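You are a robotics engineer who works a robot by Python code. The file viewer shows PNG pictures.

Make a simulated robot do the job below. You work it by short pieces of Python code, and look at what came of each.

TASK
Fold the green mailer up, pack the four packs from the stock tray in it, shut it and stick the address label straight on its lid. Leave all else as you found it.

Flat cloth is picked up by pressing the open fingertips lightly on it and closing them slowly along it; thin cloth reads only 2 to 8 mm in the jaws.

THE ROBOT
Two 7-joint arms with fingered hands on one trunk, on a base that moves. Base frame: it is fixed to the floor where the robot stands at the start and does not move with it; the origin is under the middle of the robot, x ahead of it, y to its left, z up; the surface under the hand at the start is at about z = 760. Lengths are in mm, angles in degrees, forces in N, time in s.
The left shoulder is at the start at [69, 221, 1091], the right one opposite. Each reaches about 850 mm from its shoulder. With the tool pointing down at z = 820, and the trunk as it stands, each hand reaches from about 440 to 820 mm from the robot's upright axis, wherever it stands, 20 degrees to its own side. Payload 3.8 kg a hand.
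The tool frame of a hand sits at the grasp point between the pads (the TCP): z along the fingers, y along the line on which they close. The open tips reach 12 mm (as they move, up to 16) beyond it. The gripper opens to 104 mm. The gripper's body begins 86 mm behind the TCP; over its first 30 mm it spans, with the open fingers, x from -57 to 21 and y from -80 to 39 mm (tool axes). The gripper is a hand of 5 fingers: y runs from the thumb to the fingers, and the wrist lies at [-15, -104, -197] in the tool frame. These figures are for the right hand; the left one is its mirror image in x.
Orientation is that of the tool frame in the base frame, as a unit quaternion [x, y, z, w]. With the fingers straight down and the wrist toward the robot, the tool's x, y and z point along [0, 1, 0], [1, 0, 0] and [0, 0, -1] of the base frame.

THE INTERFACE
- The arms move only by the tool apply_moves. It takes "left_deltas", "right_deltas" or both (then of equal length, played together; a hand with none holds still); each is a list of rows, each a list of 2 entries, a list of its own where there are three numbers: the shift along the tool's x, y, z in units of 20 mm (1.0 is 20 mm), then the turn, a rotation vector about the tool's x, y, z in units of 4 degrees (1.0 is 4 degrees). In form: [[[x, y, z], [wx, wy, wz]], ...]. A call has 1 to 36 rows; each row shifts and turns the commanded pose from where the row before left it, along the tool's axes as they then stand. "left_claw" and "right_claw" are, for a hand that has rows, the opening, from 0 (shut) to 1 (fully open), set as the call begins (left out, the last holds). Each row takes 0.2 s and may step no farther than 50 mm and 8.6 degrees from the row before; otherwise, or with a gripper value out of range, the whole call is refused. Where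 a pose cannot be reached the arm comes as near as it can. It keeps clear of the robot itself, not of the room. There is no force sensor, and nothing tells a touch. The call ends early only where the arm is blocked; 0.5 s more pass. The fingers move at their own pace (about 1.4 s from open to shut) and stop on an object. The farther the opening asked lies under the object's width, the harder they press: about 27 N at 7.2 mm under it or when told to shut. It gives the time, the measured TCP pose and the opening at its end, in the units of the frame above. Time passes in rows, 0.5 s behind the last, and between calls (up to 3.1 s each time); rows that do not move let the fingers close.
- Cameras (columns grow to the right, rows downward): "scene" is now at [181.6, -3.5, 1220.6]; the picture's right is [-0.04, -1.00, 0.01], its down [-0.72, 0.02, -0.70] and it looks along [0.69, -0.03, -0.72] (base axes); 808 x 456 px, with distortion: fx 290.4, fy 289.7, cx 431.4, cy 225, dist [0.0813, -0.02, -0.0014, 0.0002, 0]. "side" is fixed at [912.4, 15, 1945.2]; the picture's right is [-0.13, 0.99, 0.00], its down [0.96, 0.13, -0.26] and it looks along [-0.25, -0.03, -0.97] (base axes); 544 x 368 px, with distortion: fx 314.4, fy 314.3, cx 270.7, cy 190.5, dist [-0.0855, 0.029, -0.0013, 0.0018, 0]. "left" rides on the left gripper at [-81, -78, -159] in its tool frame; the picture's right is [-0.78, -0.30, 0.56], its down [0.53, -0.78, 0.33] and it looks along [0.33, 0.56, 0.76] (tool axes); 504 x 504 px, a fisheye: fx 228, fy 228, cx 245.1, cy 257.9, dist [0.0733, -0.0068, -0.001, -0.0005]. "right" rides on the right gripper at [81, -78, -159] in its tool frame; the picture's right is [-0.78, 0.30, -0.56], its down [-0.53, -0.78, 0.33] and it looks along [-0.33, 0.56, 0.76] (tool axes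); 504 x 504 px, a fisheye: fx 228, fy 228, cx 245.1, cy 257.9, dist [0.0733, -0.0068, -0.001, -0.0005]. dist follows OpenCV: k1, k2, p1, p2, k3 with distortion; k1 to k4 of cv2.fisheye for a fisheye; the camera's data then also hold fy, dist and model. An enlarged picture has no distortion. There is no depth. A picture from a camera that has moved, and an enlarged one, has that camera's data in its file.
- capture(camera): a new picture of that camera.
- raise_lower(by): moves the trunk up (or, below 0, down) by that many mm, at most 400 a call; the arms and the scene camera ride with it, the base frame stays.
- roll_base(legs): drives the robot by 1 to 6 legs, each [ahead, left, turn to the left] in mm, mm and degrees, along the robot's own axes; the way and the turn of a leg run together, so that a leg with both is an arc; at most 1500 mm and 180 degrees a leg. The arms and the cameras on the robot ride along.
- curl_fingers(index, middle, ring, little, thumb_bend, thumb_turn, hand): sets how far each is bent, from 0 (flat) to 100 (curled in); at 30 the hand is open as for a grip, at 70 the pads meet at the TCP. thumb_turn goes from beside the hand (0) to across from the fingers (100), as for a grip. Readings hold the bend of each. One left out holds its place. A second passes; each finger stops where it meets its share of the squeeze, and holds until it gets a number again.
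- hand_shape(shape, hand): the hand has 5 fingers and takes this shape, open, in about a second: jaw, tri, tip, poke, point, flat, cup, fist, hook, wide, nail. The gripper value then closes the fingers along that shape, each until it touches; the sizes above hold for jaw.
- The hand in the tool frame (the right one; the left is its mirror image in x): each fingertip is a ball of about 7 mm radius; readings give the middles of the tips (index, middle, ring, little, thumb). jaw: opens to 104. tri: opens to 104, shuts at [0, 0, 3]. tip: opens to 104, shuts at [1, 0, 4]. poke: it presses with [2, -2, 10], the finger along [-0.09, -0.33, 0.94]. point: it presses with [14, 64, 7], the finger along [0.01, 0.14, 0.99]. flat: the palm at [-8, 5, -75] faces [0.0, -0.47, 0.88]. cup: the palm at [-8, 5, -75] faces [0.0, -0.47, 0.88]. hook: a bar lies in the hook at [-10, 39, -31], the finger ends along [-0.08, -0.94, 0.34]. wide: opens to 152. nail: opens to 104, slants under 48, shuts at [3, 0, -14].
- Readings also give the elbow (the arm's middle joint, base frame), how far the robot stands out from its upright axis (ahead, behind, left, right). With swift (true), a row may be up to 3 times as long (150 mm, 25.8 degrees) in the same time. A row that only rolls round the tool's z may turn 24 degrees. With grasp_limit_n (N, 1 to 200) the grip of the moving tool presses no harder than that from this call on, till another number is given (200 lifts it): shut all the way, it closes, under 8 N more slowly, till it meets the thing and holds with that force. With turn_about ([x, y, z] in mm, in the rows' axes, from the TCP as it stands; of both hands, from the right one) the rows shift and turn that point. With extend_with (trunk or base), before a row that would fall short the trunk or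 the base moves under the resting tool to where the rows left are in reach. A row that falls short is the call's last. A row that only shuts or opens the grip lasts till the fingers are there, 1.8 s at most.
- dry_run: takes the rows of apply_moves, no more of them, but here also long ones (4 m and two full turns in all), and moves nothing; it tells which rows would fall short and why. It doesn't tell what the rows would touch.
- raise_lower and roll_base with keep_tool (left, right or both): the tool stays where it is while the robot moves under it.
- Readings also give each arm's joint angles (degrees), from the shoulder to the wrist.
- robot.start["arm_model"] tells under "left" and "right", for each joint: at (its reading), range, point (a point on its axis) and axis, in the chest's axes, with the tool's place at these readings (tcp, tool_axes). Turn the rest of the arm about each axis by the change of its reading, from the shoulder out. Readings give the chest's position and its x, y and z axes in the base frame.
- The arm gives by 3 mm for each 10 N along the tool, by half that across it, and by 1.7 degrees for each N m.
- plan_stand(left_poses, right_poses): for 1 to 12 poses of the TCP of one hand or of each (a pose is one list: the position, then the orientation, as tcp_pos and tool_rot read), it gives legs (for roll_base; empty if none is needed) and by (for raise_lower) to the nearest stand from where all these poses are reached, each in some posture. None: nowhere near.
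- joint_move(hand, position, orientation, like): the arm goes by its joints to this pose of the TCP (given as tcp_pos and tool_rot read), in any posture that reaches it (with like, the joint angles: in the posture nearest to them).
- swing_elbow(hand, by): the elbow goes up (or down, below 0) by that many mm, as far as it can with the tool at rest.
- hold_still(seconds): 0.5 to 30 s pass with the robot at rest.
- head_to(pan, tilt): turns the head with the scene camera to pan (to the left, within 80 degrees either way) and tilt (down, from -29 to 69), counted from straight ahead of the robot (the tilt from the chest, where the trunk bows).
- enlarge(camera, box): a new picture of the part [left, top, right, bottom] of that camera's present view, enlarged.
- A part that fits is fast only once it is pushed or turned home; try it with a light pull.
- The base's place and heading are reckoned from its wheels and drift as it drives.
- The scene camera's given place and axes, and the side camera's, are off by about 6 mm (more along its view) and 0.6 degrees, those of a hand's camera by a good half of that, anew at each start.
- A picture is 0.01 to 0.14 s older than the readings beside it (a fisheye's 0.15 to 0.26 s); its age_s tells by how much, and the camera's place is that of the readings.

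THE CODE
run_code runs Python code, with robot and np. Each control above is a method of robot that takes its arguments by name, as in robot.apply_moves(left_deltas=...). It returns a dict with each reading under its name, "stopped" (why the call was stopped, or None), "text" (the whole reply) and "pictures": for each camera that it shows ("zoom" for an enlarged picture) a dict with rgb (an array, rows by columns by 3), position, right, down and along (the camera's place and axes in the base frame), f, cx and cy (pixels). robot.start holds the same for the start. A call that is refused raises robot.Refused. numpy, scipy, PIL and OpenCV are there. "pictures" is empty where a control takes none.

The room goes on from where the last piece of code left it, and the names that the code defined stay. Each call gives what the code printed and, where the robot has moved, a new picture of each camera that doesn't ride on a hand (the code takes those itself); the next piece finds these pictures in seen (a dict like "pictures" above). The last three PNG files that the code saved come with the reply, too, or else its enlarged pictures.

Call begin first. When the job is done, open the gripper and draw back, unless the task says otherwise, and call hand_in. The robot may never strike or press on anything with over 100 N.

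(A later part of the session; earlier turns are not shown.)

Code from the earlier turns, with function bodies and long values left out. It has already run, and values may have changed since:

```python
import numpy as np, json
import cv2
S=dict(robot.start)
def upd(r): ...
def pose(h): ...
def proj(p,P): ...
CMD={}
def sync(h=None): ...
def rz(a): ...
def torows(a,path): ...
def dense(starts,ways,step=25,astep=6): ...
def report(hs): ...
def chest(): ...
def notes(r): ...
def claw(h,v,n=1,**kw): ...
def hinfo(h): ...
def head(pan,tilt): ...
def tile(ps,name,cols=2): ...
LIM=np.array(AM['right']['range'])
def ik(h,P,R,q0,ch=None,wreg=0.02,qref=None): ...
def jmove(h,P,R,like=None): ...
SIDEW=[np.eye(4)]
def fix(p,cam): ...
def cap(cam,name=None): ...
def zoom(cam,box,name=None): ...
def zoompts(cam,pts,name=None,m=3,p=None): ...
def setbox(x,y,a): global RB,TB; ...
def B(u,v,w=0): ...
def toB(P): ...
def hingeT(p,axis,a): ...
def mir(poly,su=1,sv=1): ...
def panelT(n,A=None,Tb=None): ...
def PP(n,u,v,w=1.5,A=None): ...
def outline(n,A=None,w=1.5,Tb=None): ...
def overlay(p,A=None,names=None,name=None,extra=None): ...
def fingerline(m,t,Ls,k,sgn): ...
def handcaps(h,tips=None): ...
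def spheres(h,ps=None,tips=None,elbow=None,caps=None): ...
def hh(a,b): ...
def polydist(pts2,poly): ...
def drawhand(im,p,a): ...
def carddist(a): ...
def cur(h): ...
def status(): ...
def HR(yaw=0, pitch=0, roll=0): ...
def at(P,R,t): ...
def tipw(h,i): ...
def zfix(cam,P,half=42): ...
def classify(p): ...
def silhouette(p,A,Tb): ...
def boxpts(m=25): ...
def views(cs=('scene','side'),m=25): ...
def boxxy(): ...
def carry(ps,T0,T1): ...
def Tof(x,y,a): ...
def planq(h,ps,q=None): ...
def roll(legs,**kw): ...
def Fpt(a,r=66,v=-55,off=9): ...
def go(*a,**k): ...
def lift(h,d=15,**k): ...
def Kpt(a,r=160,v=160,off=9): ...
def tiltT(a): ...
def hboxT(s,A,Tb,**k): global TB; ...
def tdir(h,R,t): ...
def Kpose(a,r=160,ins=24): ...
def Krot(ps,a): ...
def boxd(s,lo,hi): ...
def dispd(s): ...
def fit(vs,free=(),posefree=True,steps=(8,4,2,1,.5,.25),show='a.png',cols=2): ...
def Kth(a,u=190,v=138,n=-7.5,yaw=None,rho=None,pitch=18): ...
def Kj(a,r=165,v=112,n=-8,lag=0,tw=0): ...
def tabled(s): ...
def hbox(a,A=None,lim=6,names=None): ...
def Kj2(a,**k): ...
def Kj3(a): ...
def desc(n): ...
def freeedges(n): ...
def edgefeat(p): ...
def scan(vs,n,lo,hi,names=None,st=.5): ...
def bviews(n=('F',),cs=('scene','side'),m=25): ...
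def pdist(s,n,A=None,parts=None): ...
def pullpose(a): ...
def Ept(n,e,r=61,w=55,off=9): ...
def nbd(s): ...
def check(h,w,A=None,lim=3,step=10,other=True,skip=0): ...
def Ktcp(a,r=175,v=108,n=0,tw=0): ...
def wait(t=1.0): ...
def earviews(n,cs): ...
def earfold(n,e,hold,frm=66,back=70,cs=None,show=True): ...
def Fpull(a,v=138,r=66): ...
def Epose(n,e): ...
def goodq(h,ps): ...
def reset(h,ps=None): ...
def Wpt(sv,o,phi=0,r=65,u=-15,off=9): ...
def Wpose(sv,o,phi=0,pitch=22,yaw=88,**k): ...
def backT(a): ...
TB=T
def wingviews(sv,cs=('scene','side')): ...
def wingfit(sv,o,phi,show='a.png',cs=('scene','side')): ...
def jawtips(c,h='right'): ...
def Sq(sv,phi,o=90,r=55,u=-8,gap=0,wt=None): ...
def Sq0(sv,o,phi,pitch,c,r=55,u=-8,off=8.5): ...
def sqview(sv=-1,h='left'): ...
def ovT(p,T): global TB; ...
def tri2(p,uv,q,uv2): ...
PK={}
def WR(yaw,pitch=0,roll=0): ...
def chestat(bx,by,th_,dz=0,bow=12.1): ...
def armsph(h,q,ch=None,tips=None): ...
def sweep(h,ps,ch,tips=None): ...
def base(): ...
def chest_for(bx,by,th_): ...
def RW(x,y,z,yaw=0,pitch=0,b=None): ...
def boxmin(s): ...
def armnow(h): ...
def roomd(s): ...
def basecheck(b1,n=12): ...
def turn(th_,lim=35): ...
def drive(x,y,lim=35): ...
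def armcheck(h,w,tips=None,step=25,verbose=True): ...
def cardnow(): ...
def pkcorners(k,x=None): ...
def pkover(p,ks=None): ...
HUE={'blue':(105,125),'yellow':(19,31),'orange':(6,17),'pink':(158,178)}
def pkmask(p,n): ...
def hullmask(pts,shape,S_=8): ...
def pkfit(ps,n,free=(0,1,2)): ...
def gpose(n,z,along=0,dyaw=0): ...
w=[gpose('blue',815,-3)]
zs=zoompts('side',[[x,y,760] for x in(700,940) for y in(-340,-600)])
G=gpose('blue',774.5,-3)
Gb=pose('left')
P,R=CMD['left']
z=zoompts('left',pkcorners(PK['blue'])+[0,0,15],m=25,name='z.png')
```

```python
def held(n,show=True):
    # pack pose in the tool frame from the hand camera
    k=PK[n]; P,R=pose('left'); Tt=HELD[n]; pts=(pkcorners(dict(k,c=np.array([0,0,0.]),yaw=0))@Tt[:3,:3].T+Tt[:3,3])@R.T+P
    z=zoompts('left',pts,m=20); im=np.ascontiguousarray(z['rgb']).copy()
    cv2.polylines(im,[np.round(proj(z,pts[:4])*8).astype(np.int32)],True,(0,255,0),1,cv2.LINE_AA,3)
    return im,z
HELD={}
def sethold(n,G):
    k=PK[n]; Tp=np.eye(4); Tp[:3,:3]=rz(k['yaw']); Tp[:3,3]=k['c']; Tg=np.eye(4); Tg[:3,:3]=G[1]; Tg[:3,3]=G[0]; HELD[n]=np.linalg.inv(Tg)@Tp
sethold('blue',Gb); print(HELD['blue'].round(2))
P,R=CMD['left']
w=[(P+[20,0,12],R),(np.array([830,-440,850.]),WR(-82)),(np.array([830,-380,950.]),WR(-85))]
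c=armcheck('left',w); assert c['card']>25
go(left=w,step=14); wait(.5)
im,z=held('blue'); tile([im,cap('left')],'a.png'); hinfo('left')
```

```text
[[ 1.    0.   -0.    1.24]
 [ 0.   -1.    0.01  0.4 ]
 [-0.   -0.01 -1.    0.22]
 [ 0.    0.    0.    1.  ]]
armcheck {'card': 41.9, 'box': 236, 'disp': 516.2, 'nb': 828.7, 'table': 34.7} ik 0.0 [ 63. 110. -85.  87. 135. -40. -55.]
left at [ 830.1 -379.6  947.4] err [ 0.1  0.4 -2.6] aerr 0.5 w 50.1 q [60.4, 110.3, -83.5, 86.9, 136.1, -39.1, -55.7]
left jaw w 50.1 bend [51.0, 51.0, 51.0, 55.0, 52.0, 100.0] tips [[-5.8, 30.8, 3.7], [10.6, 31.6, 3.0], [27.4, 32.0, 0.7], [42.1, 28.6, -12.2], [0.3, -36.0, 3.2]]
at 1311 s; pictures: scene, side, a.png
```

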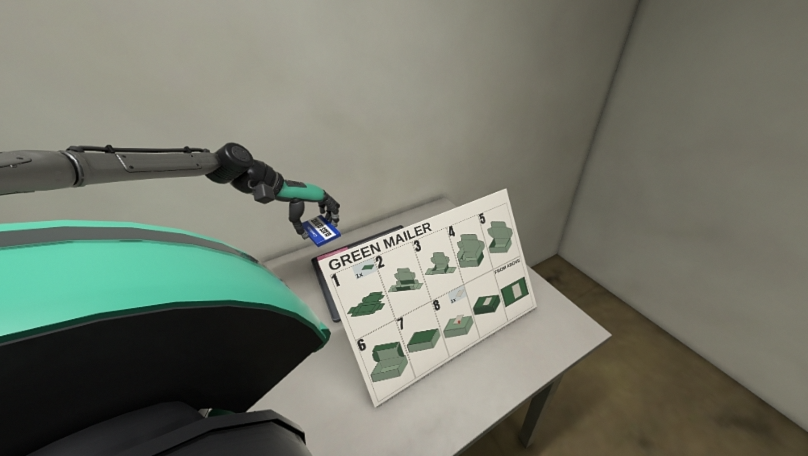

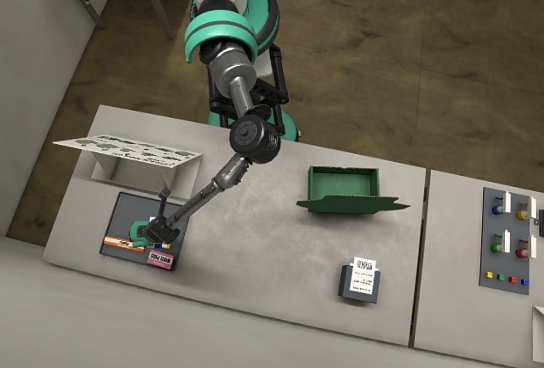

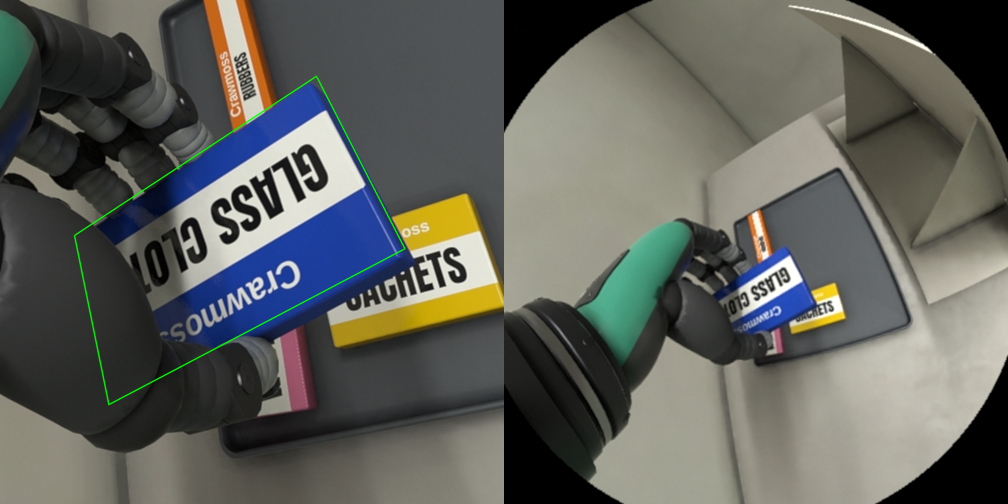

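```python
def tobox():
    w=[(np.array([810,-370,1130.]),WR(-80)),RW(340,540,1140,-5)]
    c=armcheck('left',w); assert c['card']>25
    go(left=w,step=22,quiet=True)
    drive(80,270); turn(-20)
    head(15,50)
def relocate(cs=('scene',),steps=(4,2,1,.5,.25),show='a.png'):
    global SIDEW
    T0=TB.copy(); vs=views(cs); fit(vs,[],steps=steps,show=None); D=TB@np.linalg.inv(T0)
    SIDEW[0]=D@SIDEW[0]; print('drift',(TB[:2,3]-T0[:2,3]).round(1),round(np.degrees(np.arctan2(D[1,0],D[0,0])),2))
    if show: tile([overlay(p) for p in vs]+[overlay(views(('side',))[0])],show)
    return vs
tobox(); hinfo('left'); vs=relocate()
```

```text
armcheck {'card': 126.3, 'box': 241, 'disp': 527.1, 'nb': 825.1, 'table': 201.3} ik 0.0 [ 51. 127. -51. 107. 127. -51. -22.]
drive {'card': 138.9, 'box': 76, 'disp': 362.7, 'nb': 469.2, 'table': 367.1}
None [] [76.6, 278.2, -75.8] [75.5, 287.3, 1231.3]
turn {'card': 190.3, 'box': 61, 'disp': 292.7, 'nb': 253.2, 'table': 249.9}
None [] [81.2, 278.8, -19.9] [67.8, 281.0, 1233.4]
left jaw w 49.8 bend [51.0, 51.0, 51.0, 55.0, 54.0, 100.0] tips [[-5.2, 31.9, 3.8], [11.2, 31.9, 3.7], [27.4, 32.0, 0.7], [42.1, 28.6, -12.2], [0.3, -34.3, 3.7]]
fit {'x': 571.8, 'y': 253.5, 'a': 5.2} 3118
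drift [-1.  4.] 0.31
at 1322 s; pictures: scene, side, a.png
```

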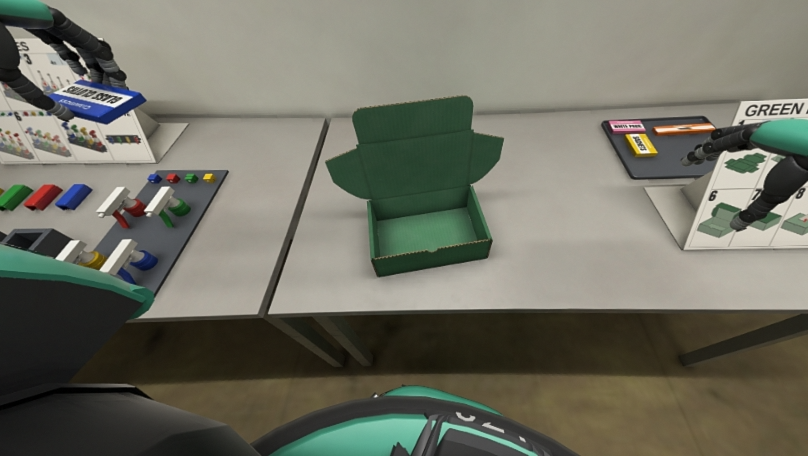

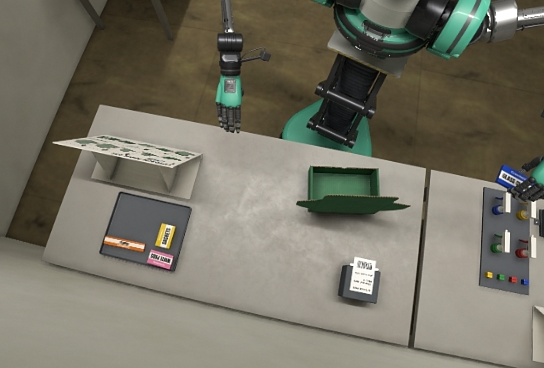

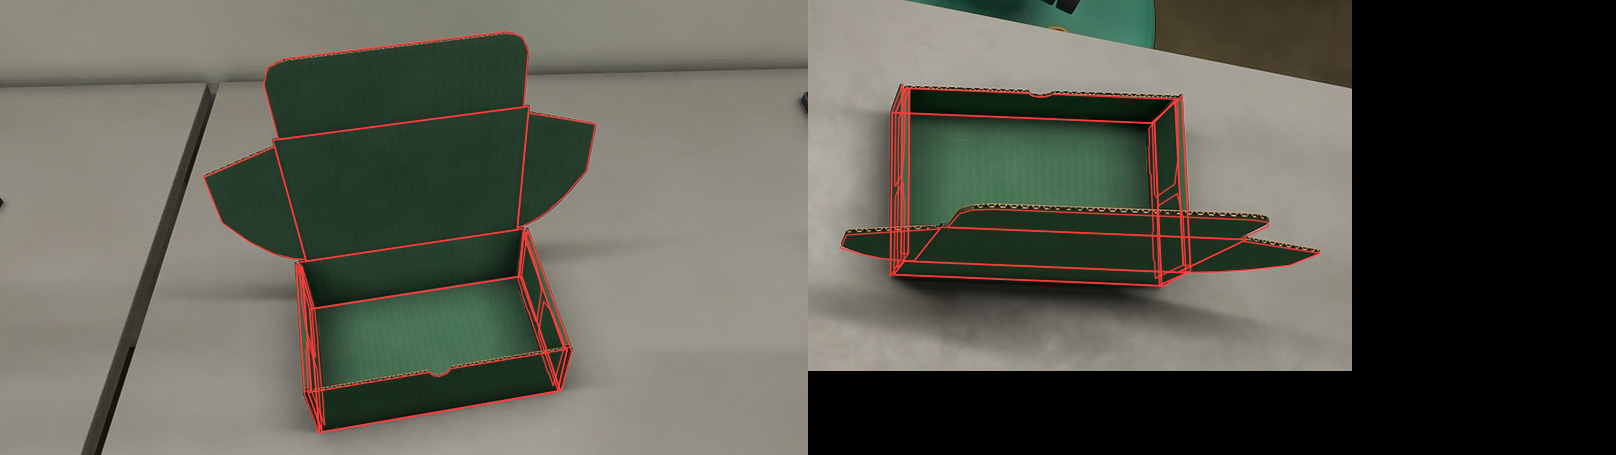

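```python
RF=HR(-90)
w=[(B(-40,300,290),HR(-65)),(B(-25,100,190),HR(-85)),(B(0,-45,110),RF)]
c=armcheck('left',w); assert c['box']>10
go(left=w,step=22); wait(.5)
check('left',[(B(0,-48,16),RF)],lim=12)
vs=views(('scene','side')); p=cap('left'); tile([overlay(vs[0]),vs[1],overlay(p,names=['B','F','K','IR','IL'])],'a.png'); print(roomd(armnow('left')))
```

```text
armcheck {'card': 475.2, 'box': 28, 'disp': 217.5, 'nb': 209.0, 'table': 99.3} ik 0.0 [ 58.  48. -71.  96.  82. -50. -26.]
left at [574.6 207.8 870.5] err [-1.27 -0.89 -0.5 ] aerr 0.3 w 50.0 q [55.8, 47.0, -67.7, 95.8, 80.0, -51.5, -25.8]
   8 / 10 B:th2 12, B:idx2 12
   9 / 10 B:th2 2, B:idx2 2, B:mid2 3, table:th2 6
check left hands 319.6 room 201.4 ikerr 0.0
{'card': 473.4, 'box': 29, 'disp': 221.7, 'nb': 201.6, 'table': 99.8}
at 1328 s; pictures: scene, side, a.png
```

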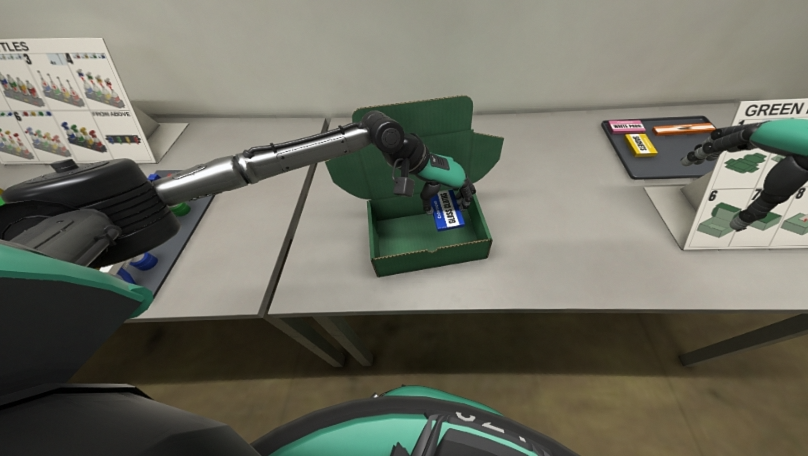

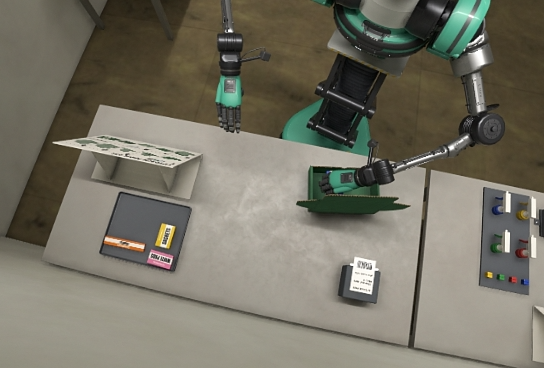

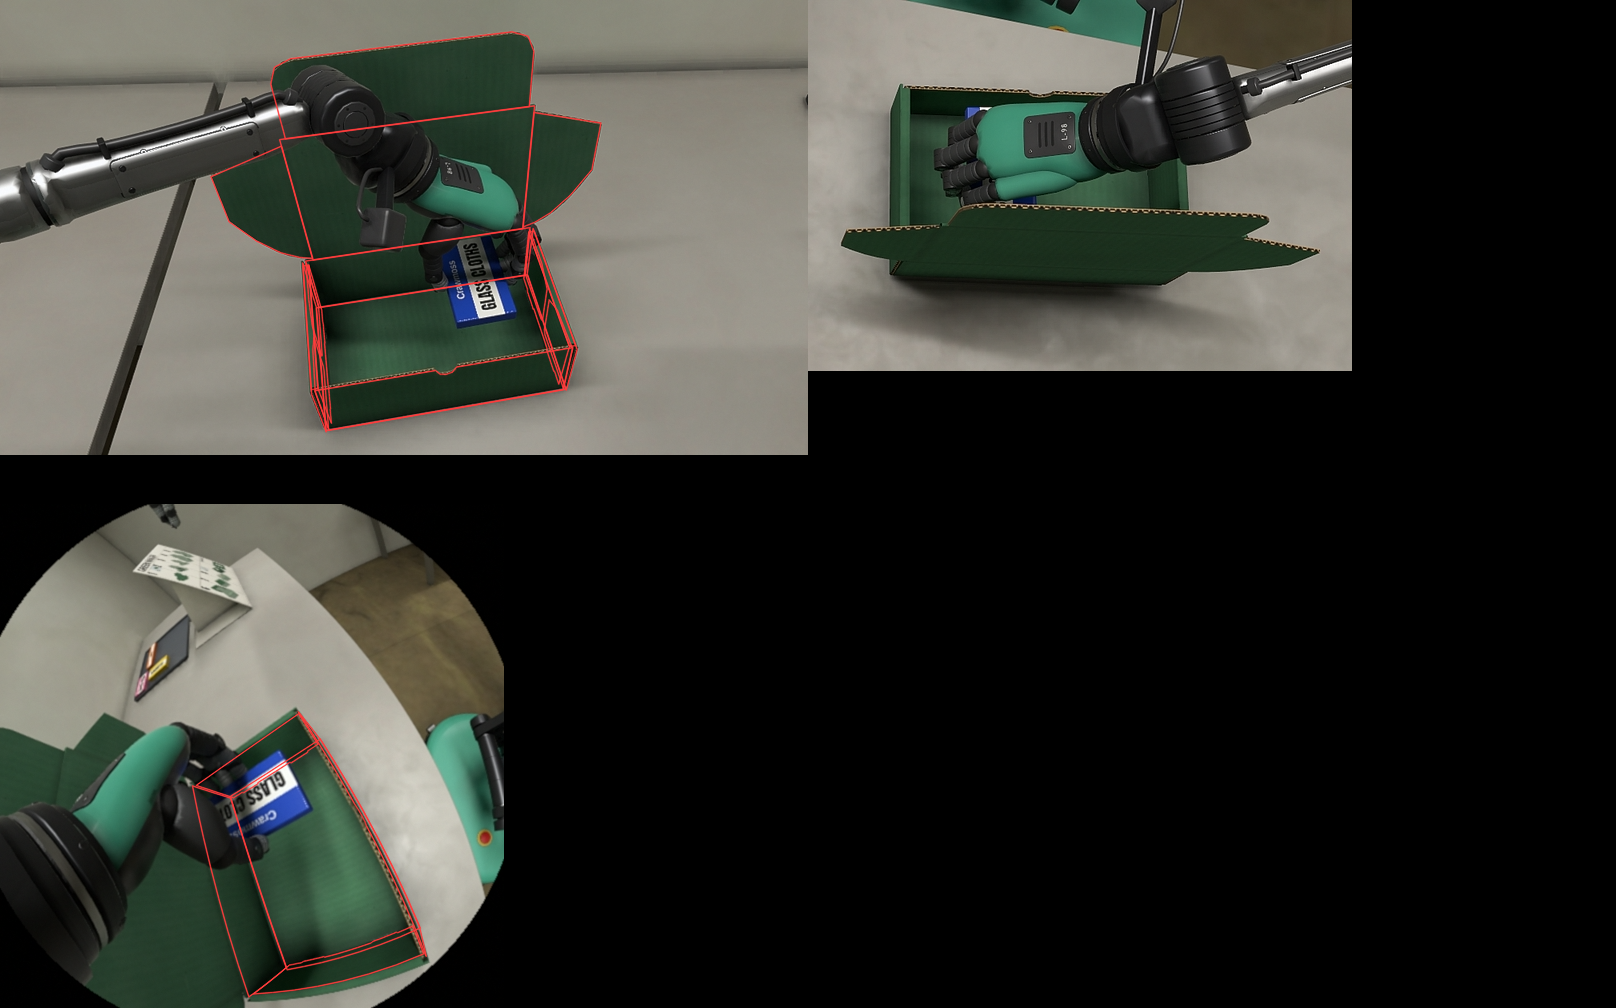

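```python
sync('left')
go(left=[(B(7,-48,60),RF),(B(7,-48,22),RF)],step=10)
go(left=(B(7,-48,14.5),RF),step=3)
claw('left',.64,n=3); wait(.5)
go(left=[(B(7,-48,35),RF),(B(0,-40,120),RF)],step=12); wait(.5)
PK['blue'].update(c=B(8,-48,15),yaw=boxxy()[2])
go(left=(B(-25,100,190),HR(-85)),step=25)
z=zoompts('scene',[B(u,v,w) for u in(-80,80) for v in(-126,126) for w in(0,80)],m=3); pkfit(z,'blue'); print(toB(PK['blue']['c']),PK['blue']['yaw']-boxxy()[2])
tile([pkover(z,[PK['blue']]),cap('left')],'a.png')
```

```text
left at [586.  208.3 783.5] err [2.89 1.96 0.5 ] aerr 0.5 w 50.0 q [50.8, 40.5, -70.5, 82.3, 81.0, -44.1, -36.2]
left at [583.5 208.2 774.8] err [ 0.39  1.86 -0.7 ] aerr 0.5 w 50.0 q [50.1, 40.0, -70.6, 81.2, 81.0, -43.4, -37.0]
left at [575.  214.3 881.7] err [-0.41  0.63  0.7 ] aerr 0.5 w 65.7 q [57.4, 48.5, -68.4, 97.3, 80.9, -52.2, -25.3]
left at [537.9 350.2 953.4] err [ 0.2  -0.59  2.4 ] aerr 0.4 w 65.7 q [52.5, 79.8, -60.2, 119.9, 94.9, -50.2, -27.7]
blue [594.1 210.9   6. ] shift [10.   4.5  0.8] err 0.097
[ 18.37 -44.43  15.  ] 0.75
at 1338 s; pictures: scene, side, a.png
```

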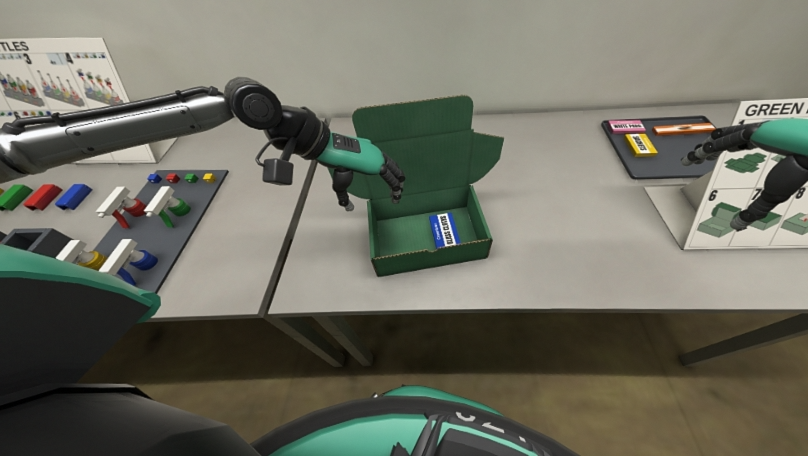

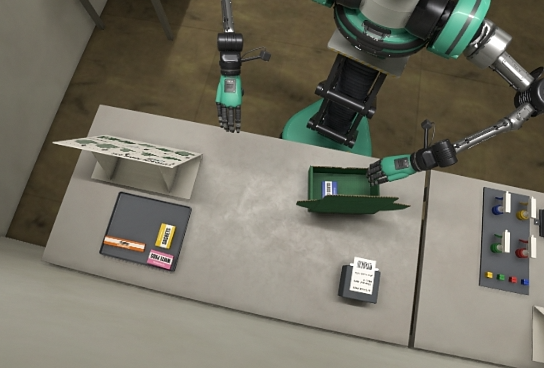

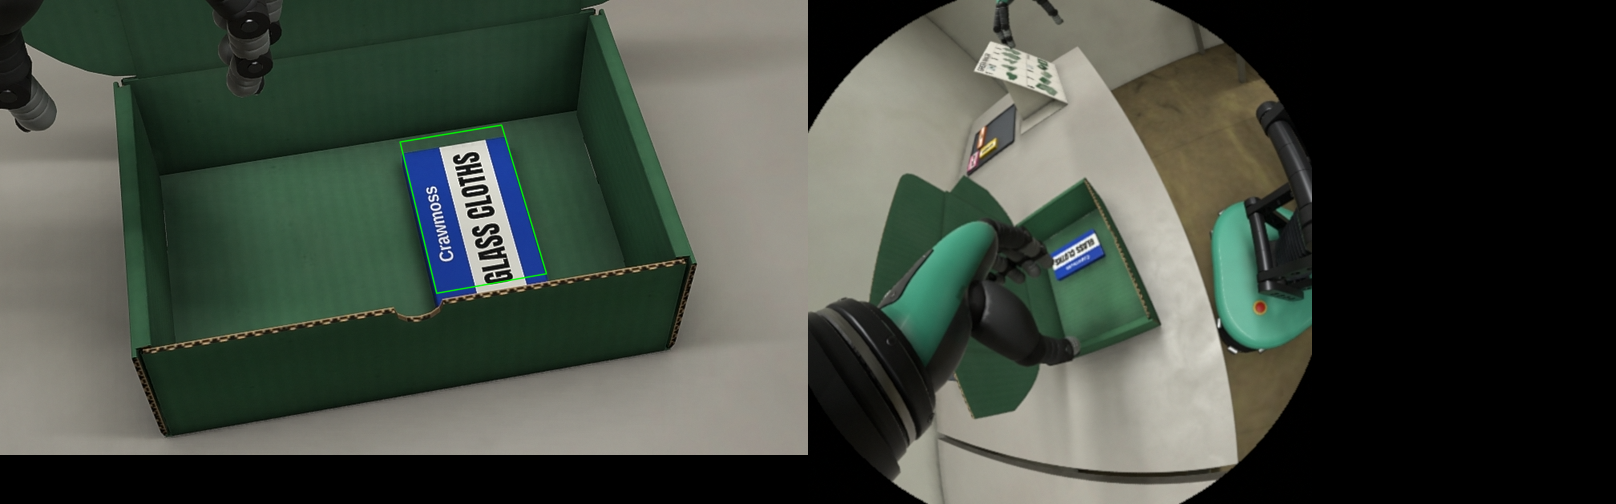

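```python
PK['blue'].update(c=B(8,-45,15),yaw=boxxy()[2]); INB={'blue':(8,-45)}
def totray():
    w=[(B(-40,300,290),HR(-65)),RW(340,540,1140,-5)]
    c=armcheck('left',w); assert c['box']>10
    go(left=w,step=25,quiet=True)
    turn(-75.5); drive(135,-222); head(40,35)
    w=[(np.array([815,-370,1120.]),WR(-80)),(np.array([845,-380,900.]),WR(-85))]
    c=armcheck('left',w); assert c['card']>30
    go(left=w,step=25); cardnow(); wait(.5)
totray(); claw('left',.7,n=2)
z=zoompts('left',np.vstack([pkcorners(PK[n]) for n in('yellow','pink','orange')]),m=15); pkfit(z,'yellow'); tile([pkover(z,[PK[n] for n in('yellow','pink','orange')]),cap('left')],'a.png')
```

```text
armcheck {'card': 641.5, 'box': 57, 'disp': 256.4, 'nb': 224.0, 'table': 190.7} ik 0.0 [ 55. 125. -52. 107. 124. -53. -21.]
turn {'card': 191.2, 'box': 66, 'disp': 296.1, 'nb': 257.4, 'table': 250.7}
None [] [78.8, 281.9, -74.4] [75.7, 288.7, 1232.2]
drive {'card': 144.4, 'box': 73, 'disp': 355.9, 'nb': 466.1, 'table': 370.7}
None [] [135.0, -234.5, -74.5] [130.4, -217.5, 1230.7]
armcheck {'card': 100.8, 'box': 243, 'disp': 517.6, 'nb': 825.5, 'table': 128.6} ik 0.0 [ 64. 104. -92.  78. 143. -38. -66.]
left at [ 846.5 -379.   898.8] err [ 1.5  1.  -1.2] aerr 0.4 w 65.7 q [66.4, 103.1, -94.0, 77.2, 142.4, -38.7, -65.6]
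card now (102.3, 'cam') elbow [627.4, -87.6, 1245.4]
yellow [ 830.5 -386.9   -5.1] shift [5.  9.5 1. ] err 0.027
at 1355 s; pictures: scene, side, a.png
```

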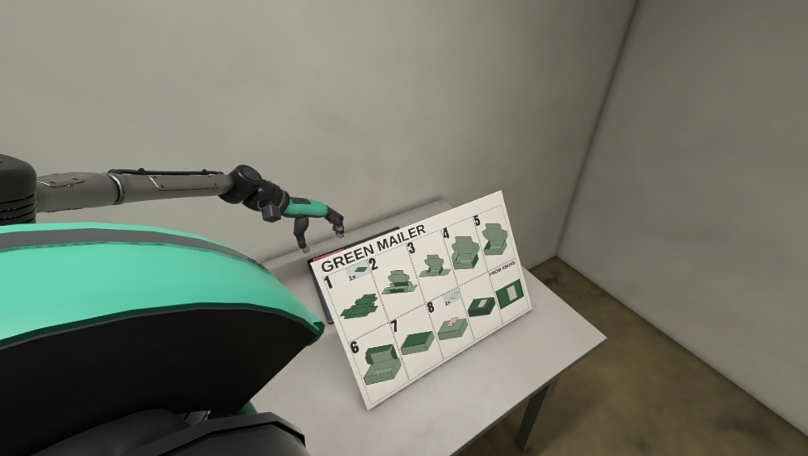

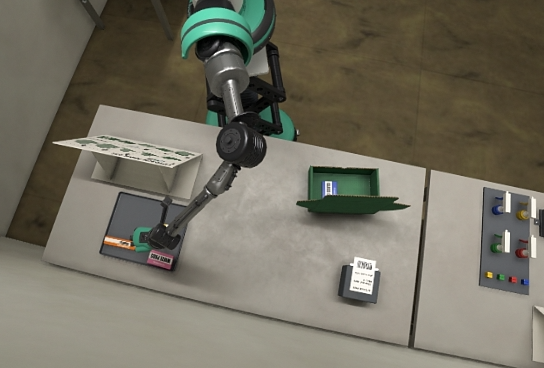

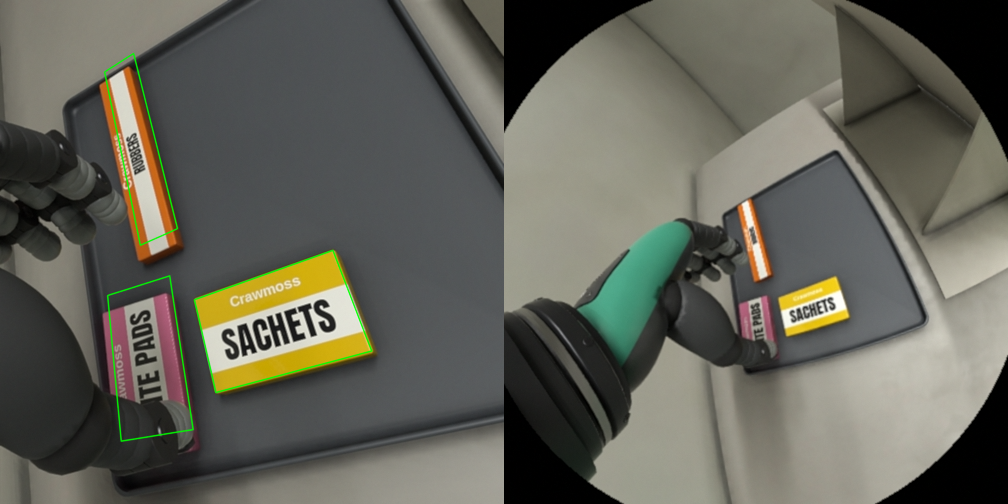

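```python
def pick(n,c,along=-3,dyaw=0,z=774.5,via=None):
    claw('left',c,n=2)
    w=(via or [])+[gpose(n,815,along,dyaw),gpose(n,786,along,dyaw)]
    r=armcheck('left',w+[gpose(n,z,along,dyaw)]); assert r['card']>25
    go(left=w,step=12); e=pose('left')[0]-w[-1][0]; G=gpose(n,z,along,dyaw)
    go(left=(G[0]-[e[0],e[1],0],G[1]),step=4); cardnow()
    claw('left',0,n=6,grasp_limit_n=14); wait(1); hinfo('left'); sethold(n,pose('left')); print(HELD[n][:3,3].round(1))
    P,R=CMD['left']; go(left=(P+[0,0,25],R),step=5); wait(.5)
    im,z_=held(n); tile([im,cap('left')],'a.png'); hinfo('left')
sync('left'); pick('yellow',.66)
```

```text
armcheck {'card': 89.4, 'box': 246, 'disp': 514.8, 'nb': 849.2, 'table': 12.8} ik 14.3 [ 102.   91. -146.   69.  163.  -32.  -92.]
NOTE None ['left hand out of reach, approached as far as the arm can: row 11 (row 11: joint 1, 3 at its end (1 is at the shoulder); short by 11.0 mm and 0.0 degrees)']
left at [ 822.9 -387.   795.6] err [-4.62 -0.36  9.6 ] aerr 0.3 w 68.5 q [169.2, 131.6, -147.3, 65.4, 83.0, -67.7, -68.8]
Traceback (most recent call last):
  File "code159", line 10, in <module>
    sync('left'); pick('yellow',.66)
                  ~~~~^^^^^^^^^^^^^^
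  File "code159", line 5, in pick
    go(left=w,step=12); e=pose('left')[0]-w[-1][0]; G=gpose(n,z,along,dyaw)
    ~~^^^^^^^^^^^^^^^^
  File "code36", line 5, in go
    if not _go(*a,**k): raise RuntimeError('move fell short or was stopped')
                        ^^^^^^^^^^^^^^^^^^^^^^^^^^^^^^^^^^^^^^^^^^^^^^^^^^^^
RuntimeError: move fell short or was stopped
at 1360 s; pictures: scene, side
```

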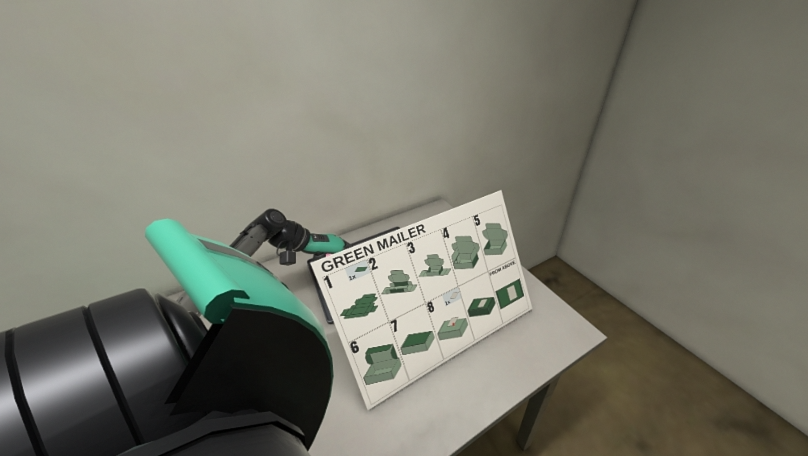

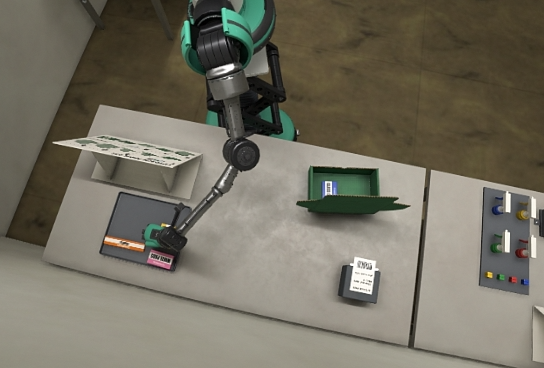

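```python
print(roomd(armnow('left')),S['left_elbow'])
sync('left'); P,R=CMD['left']
r=robot.dry_run(left_deltas=torows(CMD['left'],[(P+[0,0,20*i],R) for i in range(1,5)])); print(r['text'][:500])
ps=(P+[0,0,60],R)
for o in sweep('left',ps,chest(),jawtips(.66,'left')): print(o)
for o in sweep('left',gpose('yellow',774.5,-3),chest(),jawtips(.66,'left')): print('g',o)
```

```text
{'card': 96.5, 'box': 174, 'disp': 452.9, 'nb': 815.9, 'table': 24.2} [570.9, -119.9, 1047.1]
every row is in reach
left fingertips at the last pose, as now bent (base frame): [[814.0, -427.0, 873.0], [831.0, -428.0, 873.0], [848.0, -431.0, 876.0], [862.0, -434.0, 890.0], [827.0, -345.0, 874.0]]
([54, 98, -90, 74, 156, -39, -84], 1236, (87.0, 'cam'))
g ([43, 86, -90, 60, -7, 38, 80], 1189, (109.9, 'cam'))
g ([-8, 83, -30, 60, 157, -39, -92], 1172, (109.9, 'cam'))
g ([-19, 77, -10, 60, 142, -42, -85], 1153, (109.9, 'cam'))
g ([-19, 65, 10, 60, 115, -51, -76], 1107, (109.9, 'cam'))
at 1360 s; pictures: scene, side
```

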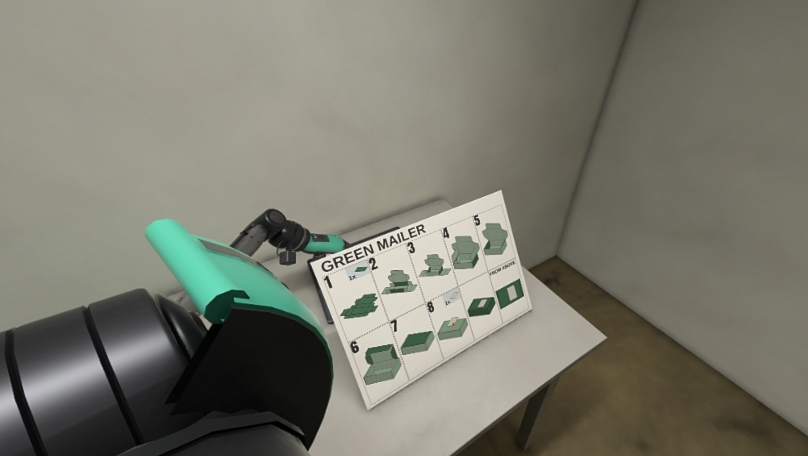

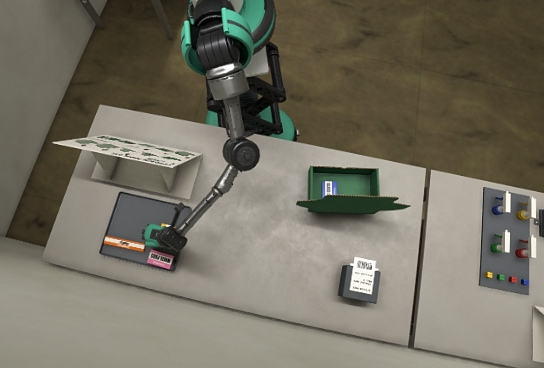

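```python
go(left=(P+[0,0,110],R),step=12)
r=upd(robot.swing_elbow(hand='left',by=220)); print(notes(r),S['left_elbow'],S['left_joint angles']); sync('left')
for st in[(110,-235,-58),(100,-260,-50),(105,-280,-55)]:
    ch=chest_for(*st); print(st)
    for n,ps in[('up',(P+[0,0,110],R)),('yellow',gpose('yellow',774.5,-3)),('pink',(np.array([917,-388,775.]),WR(-8)))]:
        for o in sweep('left',ps,ch,jawtips(.66,'left'))[:3]: print('  ',n,o)
```

```text
left at [ 824.4 -385.6  906.3] err [1.5 1.4 0.7] aerr 0.1 w 68.5 q [149.1, 119.9, -135.6, 78.5, 95.5, -68.5, -56.9]
['left hand out of reach, approached as far as the arm can: row 1'] [631.1, -115.3, 1279.1] [28.6, 105.5, -66.1, 78.7, 163.0, -40.4, -84.3]
(110, -235, -58)
   up ([77, 73, -90, 59, 130, -54, -68], 1193, (97.5, 'cam'))
   up ([63, 72, -70, 59, 121, -57, -65], 1176, (97.5, 'cam'))
   up ([50, 70, -50, 59, 112, -61, -63], 1156, (97.5, 'cam'))
   yellow ([62, 53, -90, 28, 148, -53, -90], 1122, (91.0, 'fore'))
   yellow ([55, 52, -70, 28, 131, -56, -87], 1111, (90.4, 'fore'))
   yellow ([50, 50, -50, 28, 114, -59, -85], 1099, (88.3, 'fore'))
   pink ([64, 50, -90, 36, 62, -35, 59], 1125, (49.1, 'fore'))
   pink ([57, 49, -70, 36, 50, -39, 55], 1108, (46.6, 'fore'))
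   pink ([50, 47, -50, 36, 39, -42, 50], 1092, (42.5, 'fore'))
(100, -260, -50)
   up ([79, 59, -90, 46, 130, -60, -73], 1182, (97.5, 'cam'))
   up ([69, 58, -70, 46, 117, -64, -70], 1162, (97.5, 'cam'))
   up ([60, 55, -50, 46, 103, -68, -68], 1141, (97.5, 'cam'))
(105, -280, -55)
   up ([76, 73, -90, 58, 131, -56, -72], 1193, (97.5, 'cam'))
   up ([63, 72, -70, 58, 123, -59, -69], 1177, (97.5, 'cam'))
   up ([50, 70, -50, 58, 113, -63, -67], 1157, (97.5, 'cam'))
   yellow ([61, 52, -90, 25, 149, -57, -94], 1119, (76.7, 'fore'))
   yellow ([56, 52, -70, 25, 132, -59, -91], 1110, (75.7, 'fore'))
   yellow ([51, 50, -50, 25, 115, -62, -89], 1100, (73.2, 'fore'))
   pink ([64, 52, -90, 39, 63, -34, 57], 1127, (43.1, 'fore'))
   pink ([56, 51, -70, 39, 52, -37, 52], 1110, (39.9, 'fore'))
   pink ([49, 49, -50, 39, 42, -41, 47], 1092, (35.2, 'fore'))
at 1366 s; pictures: scene, side
```

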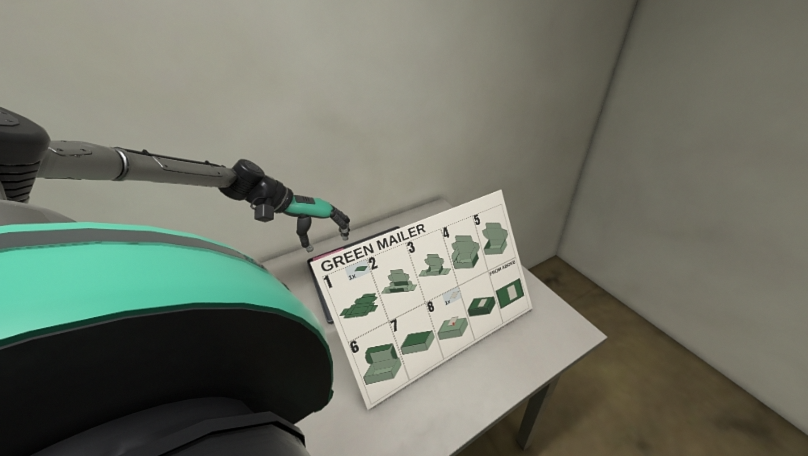

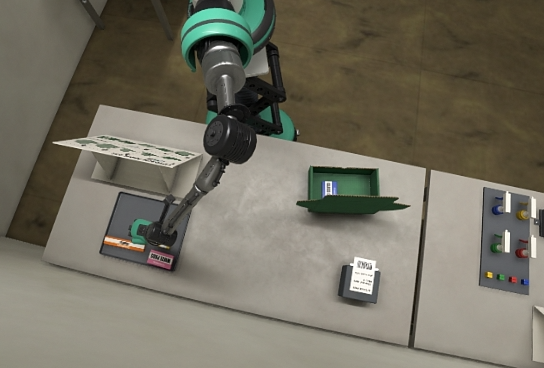

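```python
def simpath(h,ps0,w,ch0,ch1=None,q=None,tips=None,step=15):
    q=np.array(S[h+'_joint angles']) if q is None else q; em=0; cm=1e3; mg=1e3
    for ps in dense({h:ps0},{h:w},step,5)[h]:
        q,e,_=ik(h,ps[0],ps[1],q,ch=ch0,wreg=.05); em=max(em,e); cm=min(cm,carddist(armsph(h,q,ch0,tips))[0]); mg=min(mg,(q-LIM[:,0]).min(),(LIM[:,1]-q).min())
    return q,round(em,1),cm,round(mg)
def simbase(h,ps,b1,n=8):
    q=np.array(S[h+'_joint angles']); b0=base()
    for t in np.linspace(0,1,n)[1:]: q,e,_=ik(h,ps[0],ps[1],q,ch=chest_for(*(b0+(np.array(b1)-b0)*t)),wreg=.05)
    return q,e
for st in[(135,-234.5,-74.5),(135,-285,-74.5),(135,-300,-74.5),(140,-280,-82)]:
    q,e=simbase('left',CMD['left'],st)
    for dy in(0,10):
        r=simpath('left',CMD['left'],[gpose('yellow',815,-3,dy),gpose('yellow',774.5,-3,dy)],chest_for(*st),q=q); print(st,dy,np.round(q),round(e,1),'->',np.round(r[0]),r[1:])
```

```text
(135, -234.5, -74.5) 0 [ 29. 106. -66.  79. 163. -40. -84.] 0.0 -> [ 103.   91. -146.   69.  163.  -32.  -92.] (13.7, 90.2, 1)
(135, -234.5, -74.5) 10 [ 29. 106. -66.  79. 163. -40. -84.] 0.0 -> [ 103.   92. -146.   71.  163.  -25.  -85.] (7.9, 74.4, 1)
(135, -285, -74.5) 0 [ 44. 110. -83.  81. 163. -43. -89.] 0.0 -> [ 103.   97. -146.   68.  163.  -37.  -98.] (9.1, 90.3, 1)
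(135, -285, -74.5) 10 [ 44. 110. -83.  81. 163. -43. -89.] 0.0 -> [ 103.   99. -146.   71.  163.  -30.  -91.] (3.3, 74.4, 1)
(135, -300, -74.5) 0 [ 48. 111. -87.  81. 163. -43. -90.] 0.0 -> [ 103.   99. -146.   68.  163.  -38.  -99.] (7.9, 90.3, 1)
(135, -300, -74.5) 10 [ 48. 111. -87.  81. 163. -43. -90.] 0.0 -> [ 104.  101. -146.   71.  163.  -31.  -93.] (2.1, 74.4, 1)
(140, -280, -82) 0 [  59.  119. -100.   84.  163.  -43.  -91.] 0.0 -> [ 104.  108. -146.   66.  163.  -40. -101.] (0.4, 90.3, 1)
(140, -280, -82) 10 [  59.  119. -100.   84.  163.  -43.  -91.] 0.0 -> [  99.  110. -142.   72.  163.  -31.  -94.] (0.0, 74.4, 1)
at 1366 s; pictures: none, as the robot has not moved
```

```python
mid=(np.array([840,-370,930.]),WR(-62))
r=simpath('left',CMD['left'],[mid],chest()); print(np.round(r[0]),r[1:]); q1=r[0]
for st,dz in[((120,-245,-62),0),((115,-250,-60),-50),((120,-245,-62),-50)]:
    q=q1; b0=base()
    for t in np.linspace(0,1,10)[1:]:
        c,C=chest_for(*(b0+(np.array(st)-b0)*t)); q,e,_=ik('left',mid[0],mid[1],q,ch=(c,C),wreg=.05)
    c=c+[0,0,dz]+rz(st[2])@np.array([-dz*.3,0,0]); q,e,_=ik('left',mid[0],mid[1],q,ch=(c,C),wreg=.05)
    r=simpath('left',mid,[gpose('yellow',850,-3,5),gpose('yellow',774.5,-3,5)],(c,C),q=q); print(st,dz,np.round(q),round(e,1),'->',np.round(r[0]),r[1:])
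```

```text
[ 20. 118. -65.  94. 163. -15. -53.] (0.0, 87.3, 1)
(120, -245, -62) 0 [-19. 113. -19.  84. 152. -19. -41.] 0.0 -> [-65. 106.  20.  75. 163. -22. -82.] (43.0, 49.0, 1)
(115, -250, -60) -50 [-11. 118. -24.  87. 154. -23. -41.] 0.0 -> [-65. 106.  24.  70. 163. -31. -83.] (16.8, 73.5, 1)
(120, -245, -62) -50 [ -5. 119. -30.  89. 155. -22. -42.] 0.0 -> [-65. 104.  24.  70. 163. -32. -84.] (11.3, 73.5, 1)
at 1366 s; pictures: none, as the robot has not moved
```

```python
w=[(np.array([820,-370,960.]),WR(-80)),(np.array([790,-400,1150.]),WR(-70))]
r=simpath('left',CMD['left'],w,chest()); print(np.round(r[0]),r[1:]); assert r[1]<1 and r[2]>40
go(left=w,step=20)
drive(112,-245); turn(-60)
def jcheck(h,q1,n=15):
    q0=np.array(S[h+'_joint angles']); res={}
    for t in np.linspace(0,1,n):
        for k,v in roomd(armsph(h,q0+(q1-q0)*t)).items(): res[k]=min(res.get(k,1e4),v)
    return res
hi=(np.array([830,-400,1090.]),WR(-75))
q1,e,_=ik('left',hi[0],hi[1],[70,72,-65,75,115,-65,-45],wreg=.05); print(np.round(q1),e,jcheck('left',q1),S['left_joint angles'])
r=simpath('left',hi,[(np.array([845,-380,900.]),WR(-85)),gpose('yellow',830,-3,3),gpose('yellow',774.5,-3,3)],chest(),q=q1); print(np.round(r[0]),r[1:])
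```

```text
[ 24. 143. -49. 101. 163. -38. -42.] (0.0, 99.0, 1)
left at [ 789.6 -399.6 1150.5] err [-0.4  0.4  0.5] aerr 0.5 w 68.5 q [40.7, 131.6, -49.0, 100.5, 135.1, -46.1, -23.5]
drive {'card': 165.6, 'box': 328, 'disp': 621.8, 'nb': 870.9, 'table': 379.2}
None [] [111.5, -240.8, -74.7] [105.0, -229.1, 1230.6]
turn {'card': 166.1, 'box': 328, 'disp': 562.7, 'nb': 798.4, 'table': 305.8}
None [] [112.8, -236.1, -59.9] [103.9, -228.6, 1231.0]
[ 77.  83. -61.  76. 100. -67. -25.] 0.01420423012360171 {'card': 183.9, 'box': 201, 'disp': 493.5, 'nb': 754.8, 'table': 314.8} [40.6, 131.8, -49.1, 100.7, 135.1, -45.6, -23.0]
[ 49.  60. -67.  39. 132. -50. -82.] (0.0, 85.5, 32)
at 1371 s; pictures: scene, side
```

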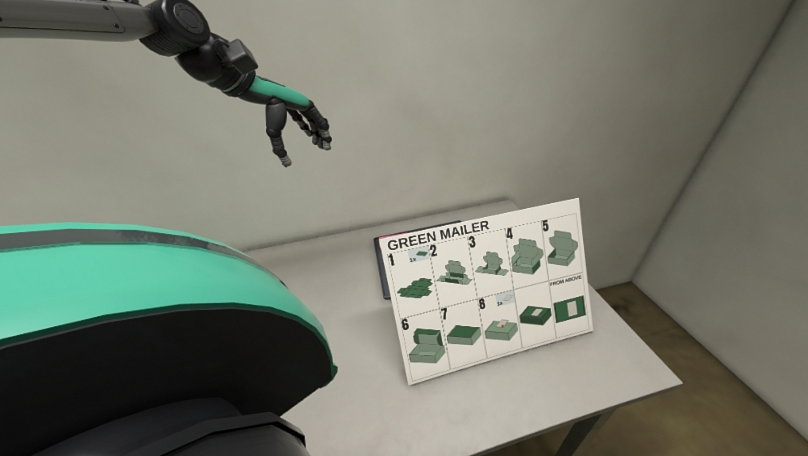

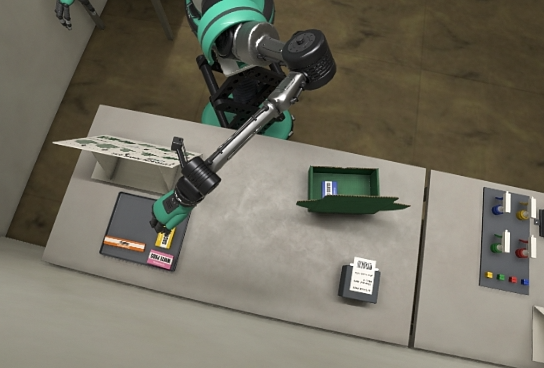

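```python
jmove('left',hi[0],hi[1],q1); sync('left')
w=[(np.array([845,-380,900.]),WR(-85))]
r=simpath('left',CMD['left'],w,chest()); print(np.round(r[0]),r[1:]); assert r[1]<1 and r[2]>40
go(left=w,step=20); cardnow(); wait(.5)
z=zoompts('left',np.vstack([pkcorners(PK[n]) for n in('yellow','pink','orange')]),m=15); pkfit(z,'yellow'); tile([pkover(z,[PK[n] for n in('yellow',)]),cap('left')],'a.png')
def pick(n,c,along=-3,dyaw=0,z=774.5,via=None,cmin=25):
    claw('left',c,n=2)
    w=(via or [])+[gpose(n,815,along,dyaw),gpose(n,786,along,dyaw)]
    r=simpath('left',CMD['left'],w+[gpose(n,z,along,dyaw)],chest()); print(np.round(r[0]),r[1:]); assert r[1]<1 and r[2]>cmin and r[3]>5
    go(left=w,step=12); e=pose('left')[0]-w[-1][0]; G=gpose(n,z,along,dyaw)
    go(left=(G[0]-[e[0],e[1],0],G[1]),step=4); cardnow()
    claw('left',0,n=6,grasp_limit_n=14); wait(1); hinfo('left'); sethold(n,pose('left')); print(HELD[n][:3,3].round(1))
    P,R=CMD['left']; go(left=(P+[0,0,25],R),step=5); wait(.5)
    im,z_=held(n); tile([im,cap('left')],'b.png'); hinfo('left')
sync('left'); pick('yellow',.66)
```

```text
left at [ 829.5 -400.7 1090.7] err [-0.5 -0.7  0.7] aerr 0.2 w 68.5 q [67.0, 82.6, -50.7, 75.9, 98.7, -67.8, -25.1]
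[ 49.  75. -57.  60. 118. -52. -57.] (0.0, 100.8, 46)
left at [ 847.4 -379.2  897.3] err [ 2.4  0.8 -2.7] aerr 0.2 w 68.5 q [47.6, 74.7, -54.3, 59.1, 116.7, -52.6, -57.6]
card now (102.4, 'cam') elbow [594.7, -84.0, 1174.5]
yellow [ 829.  -386.2   -5.6] shift [-1.5  0.8 -0.5] err 0.028
[ 45.  56. -53.  33. 121. -56. -85.] (0.0, 90.9, 31)
left at [ 823.5 -384.7  788. ] err [-2.52  1.17  2.  ] aerr 0.3 w 68.5 q [44.5, 59.9, -55.3, 40.0, 123.1, -54.4, -81.9]
left at [ 826.6 -387.6  775.8] err [-1.95 -0.56  1.3 ] aerr 0.3 w 68.5 q [45.9, 56.4, -54.9, 34.0, 122.7, -55.8, -84.9]
card now (95.2, 'fore') elbow [581.6, -154.7, 1110.4]
left jaw w 47.1 bend [51.0, 51.0, 52.0, 56.0, 53.0, 100.0] tips [[-6.0, 30.7, 3.5], [10.4, 31.6, 3.1], [28.1, 31.1, 0.4], [43.1, 27.3, -12.2], [-0.3, -32.7, 2.7]]
[ 2.  -1.5 -2.7]
left at [ 827.9 -386.3  801.5] err [-0.65  0.74  2.  ] aerr 0.3 w 47.1 q [45.0, 61.2, -54.6, 41.7, 121.8, -55.1, -80.2]
left jaw w 47.1 bend [51.0, 51.0, 52.0, 56.0, 53.0, 100.0] tips [[-6.0, 30.7, 3.5], [10.4, 31.6, 3.1], [28.1, 31.1, 0.4], [43.1, 27.3, -12.2], [-0.3, -32.7, 2.7]]
at 1385 s; pictures: scene, side, a.png, b.png
```

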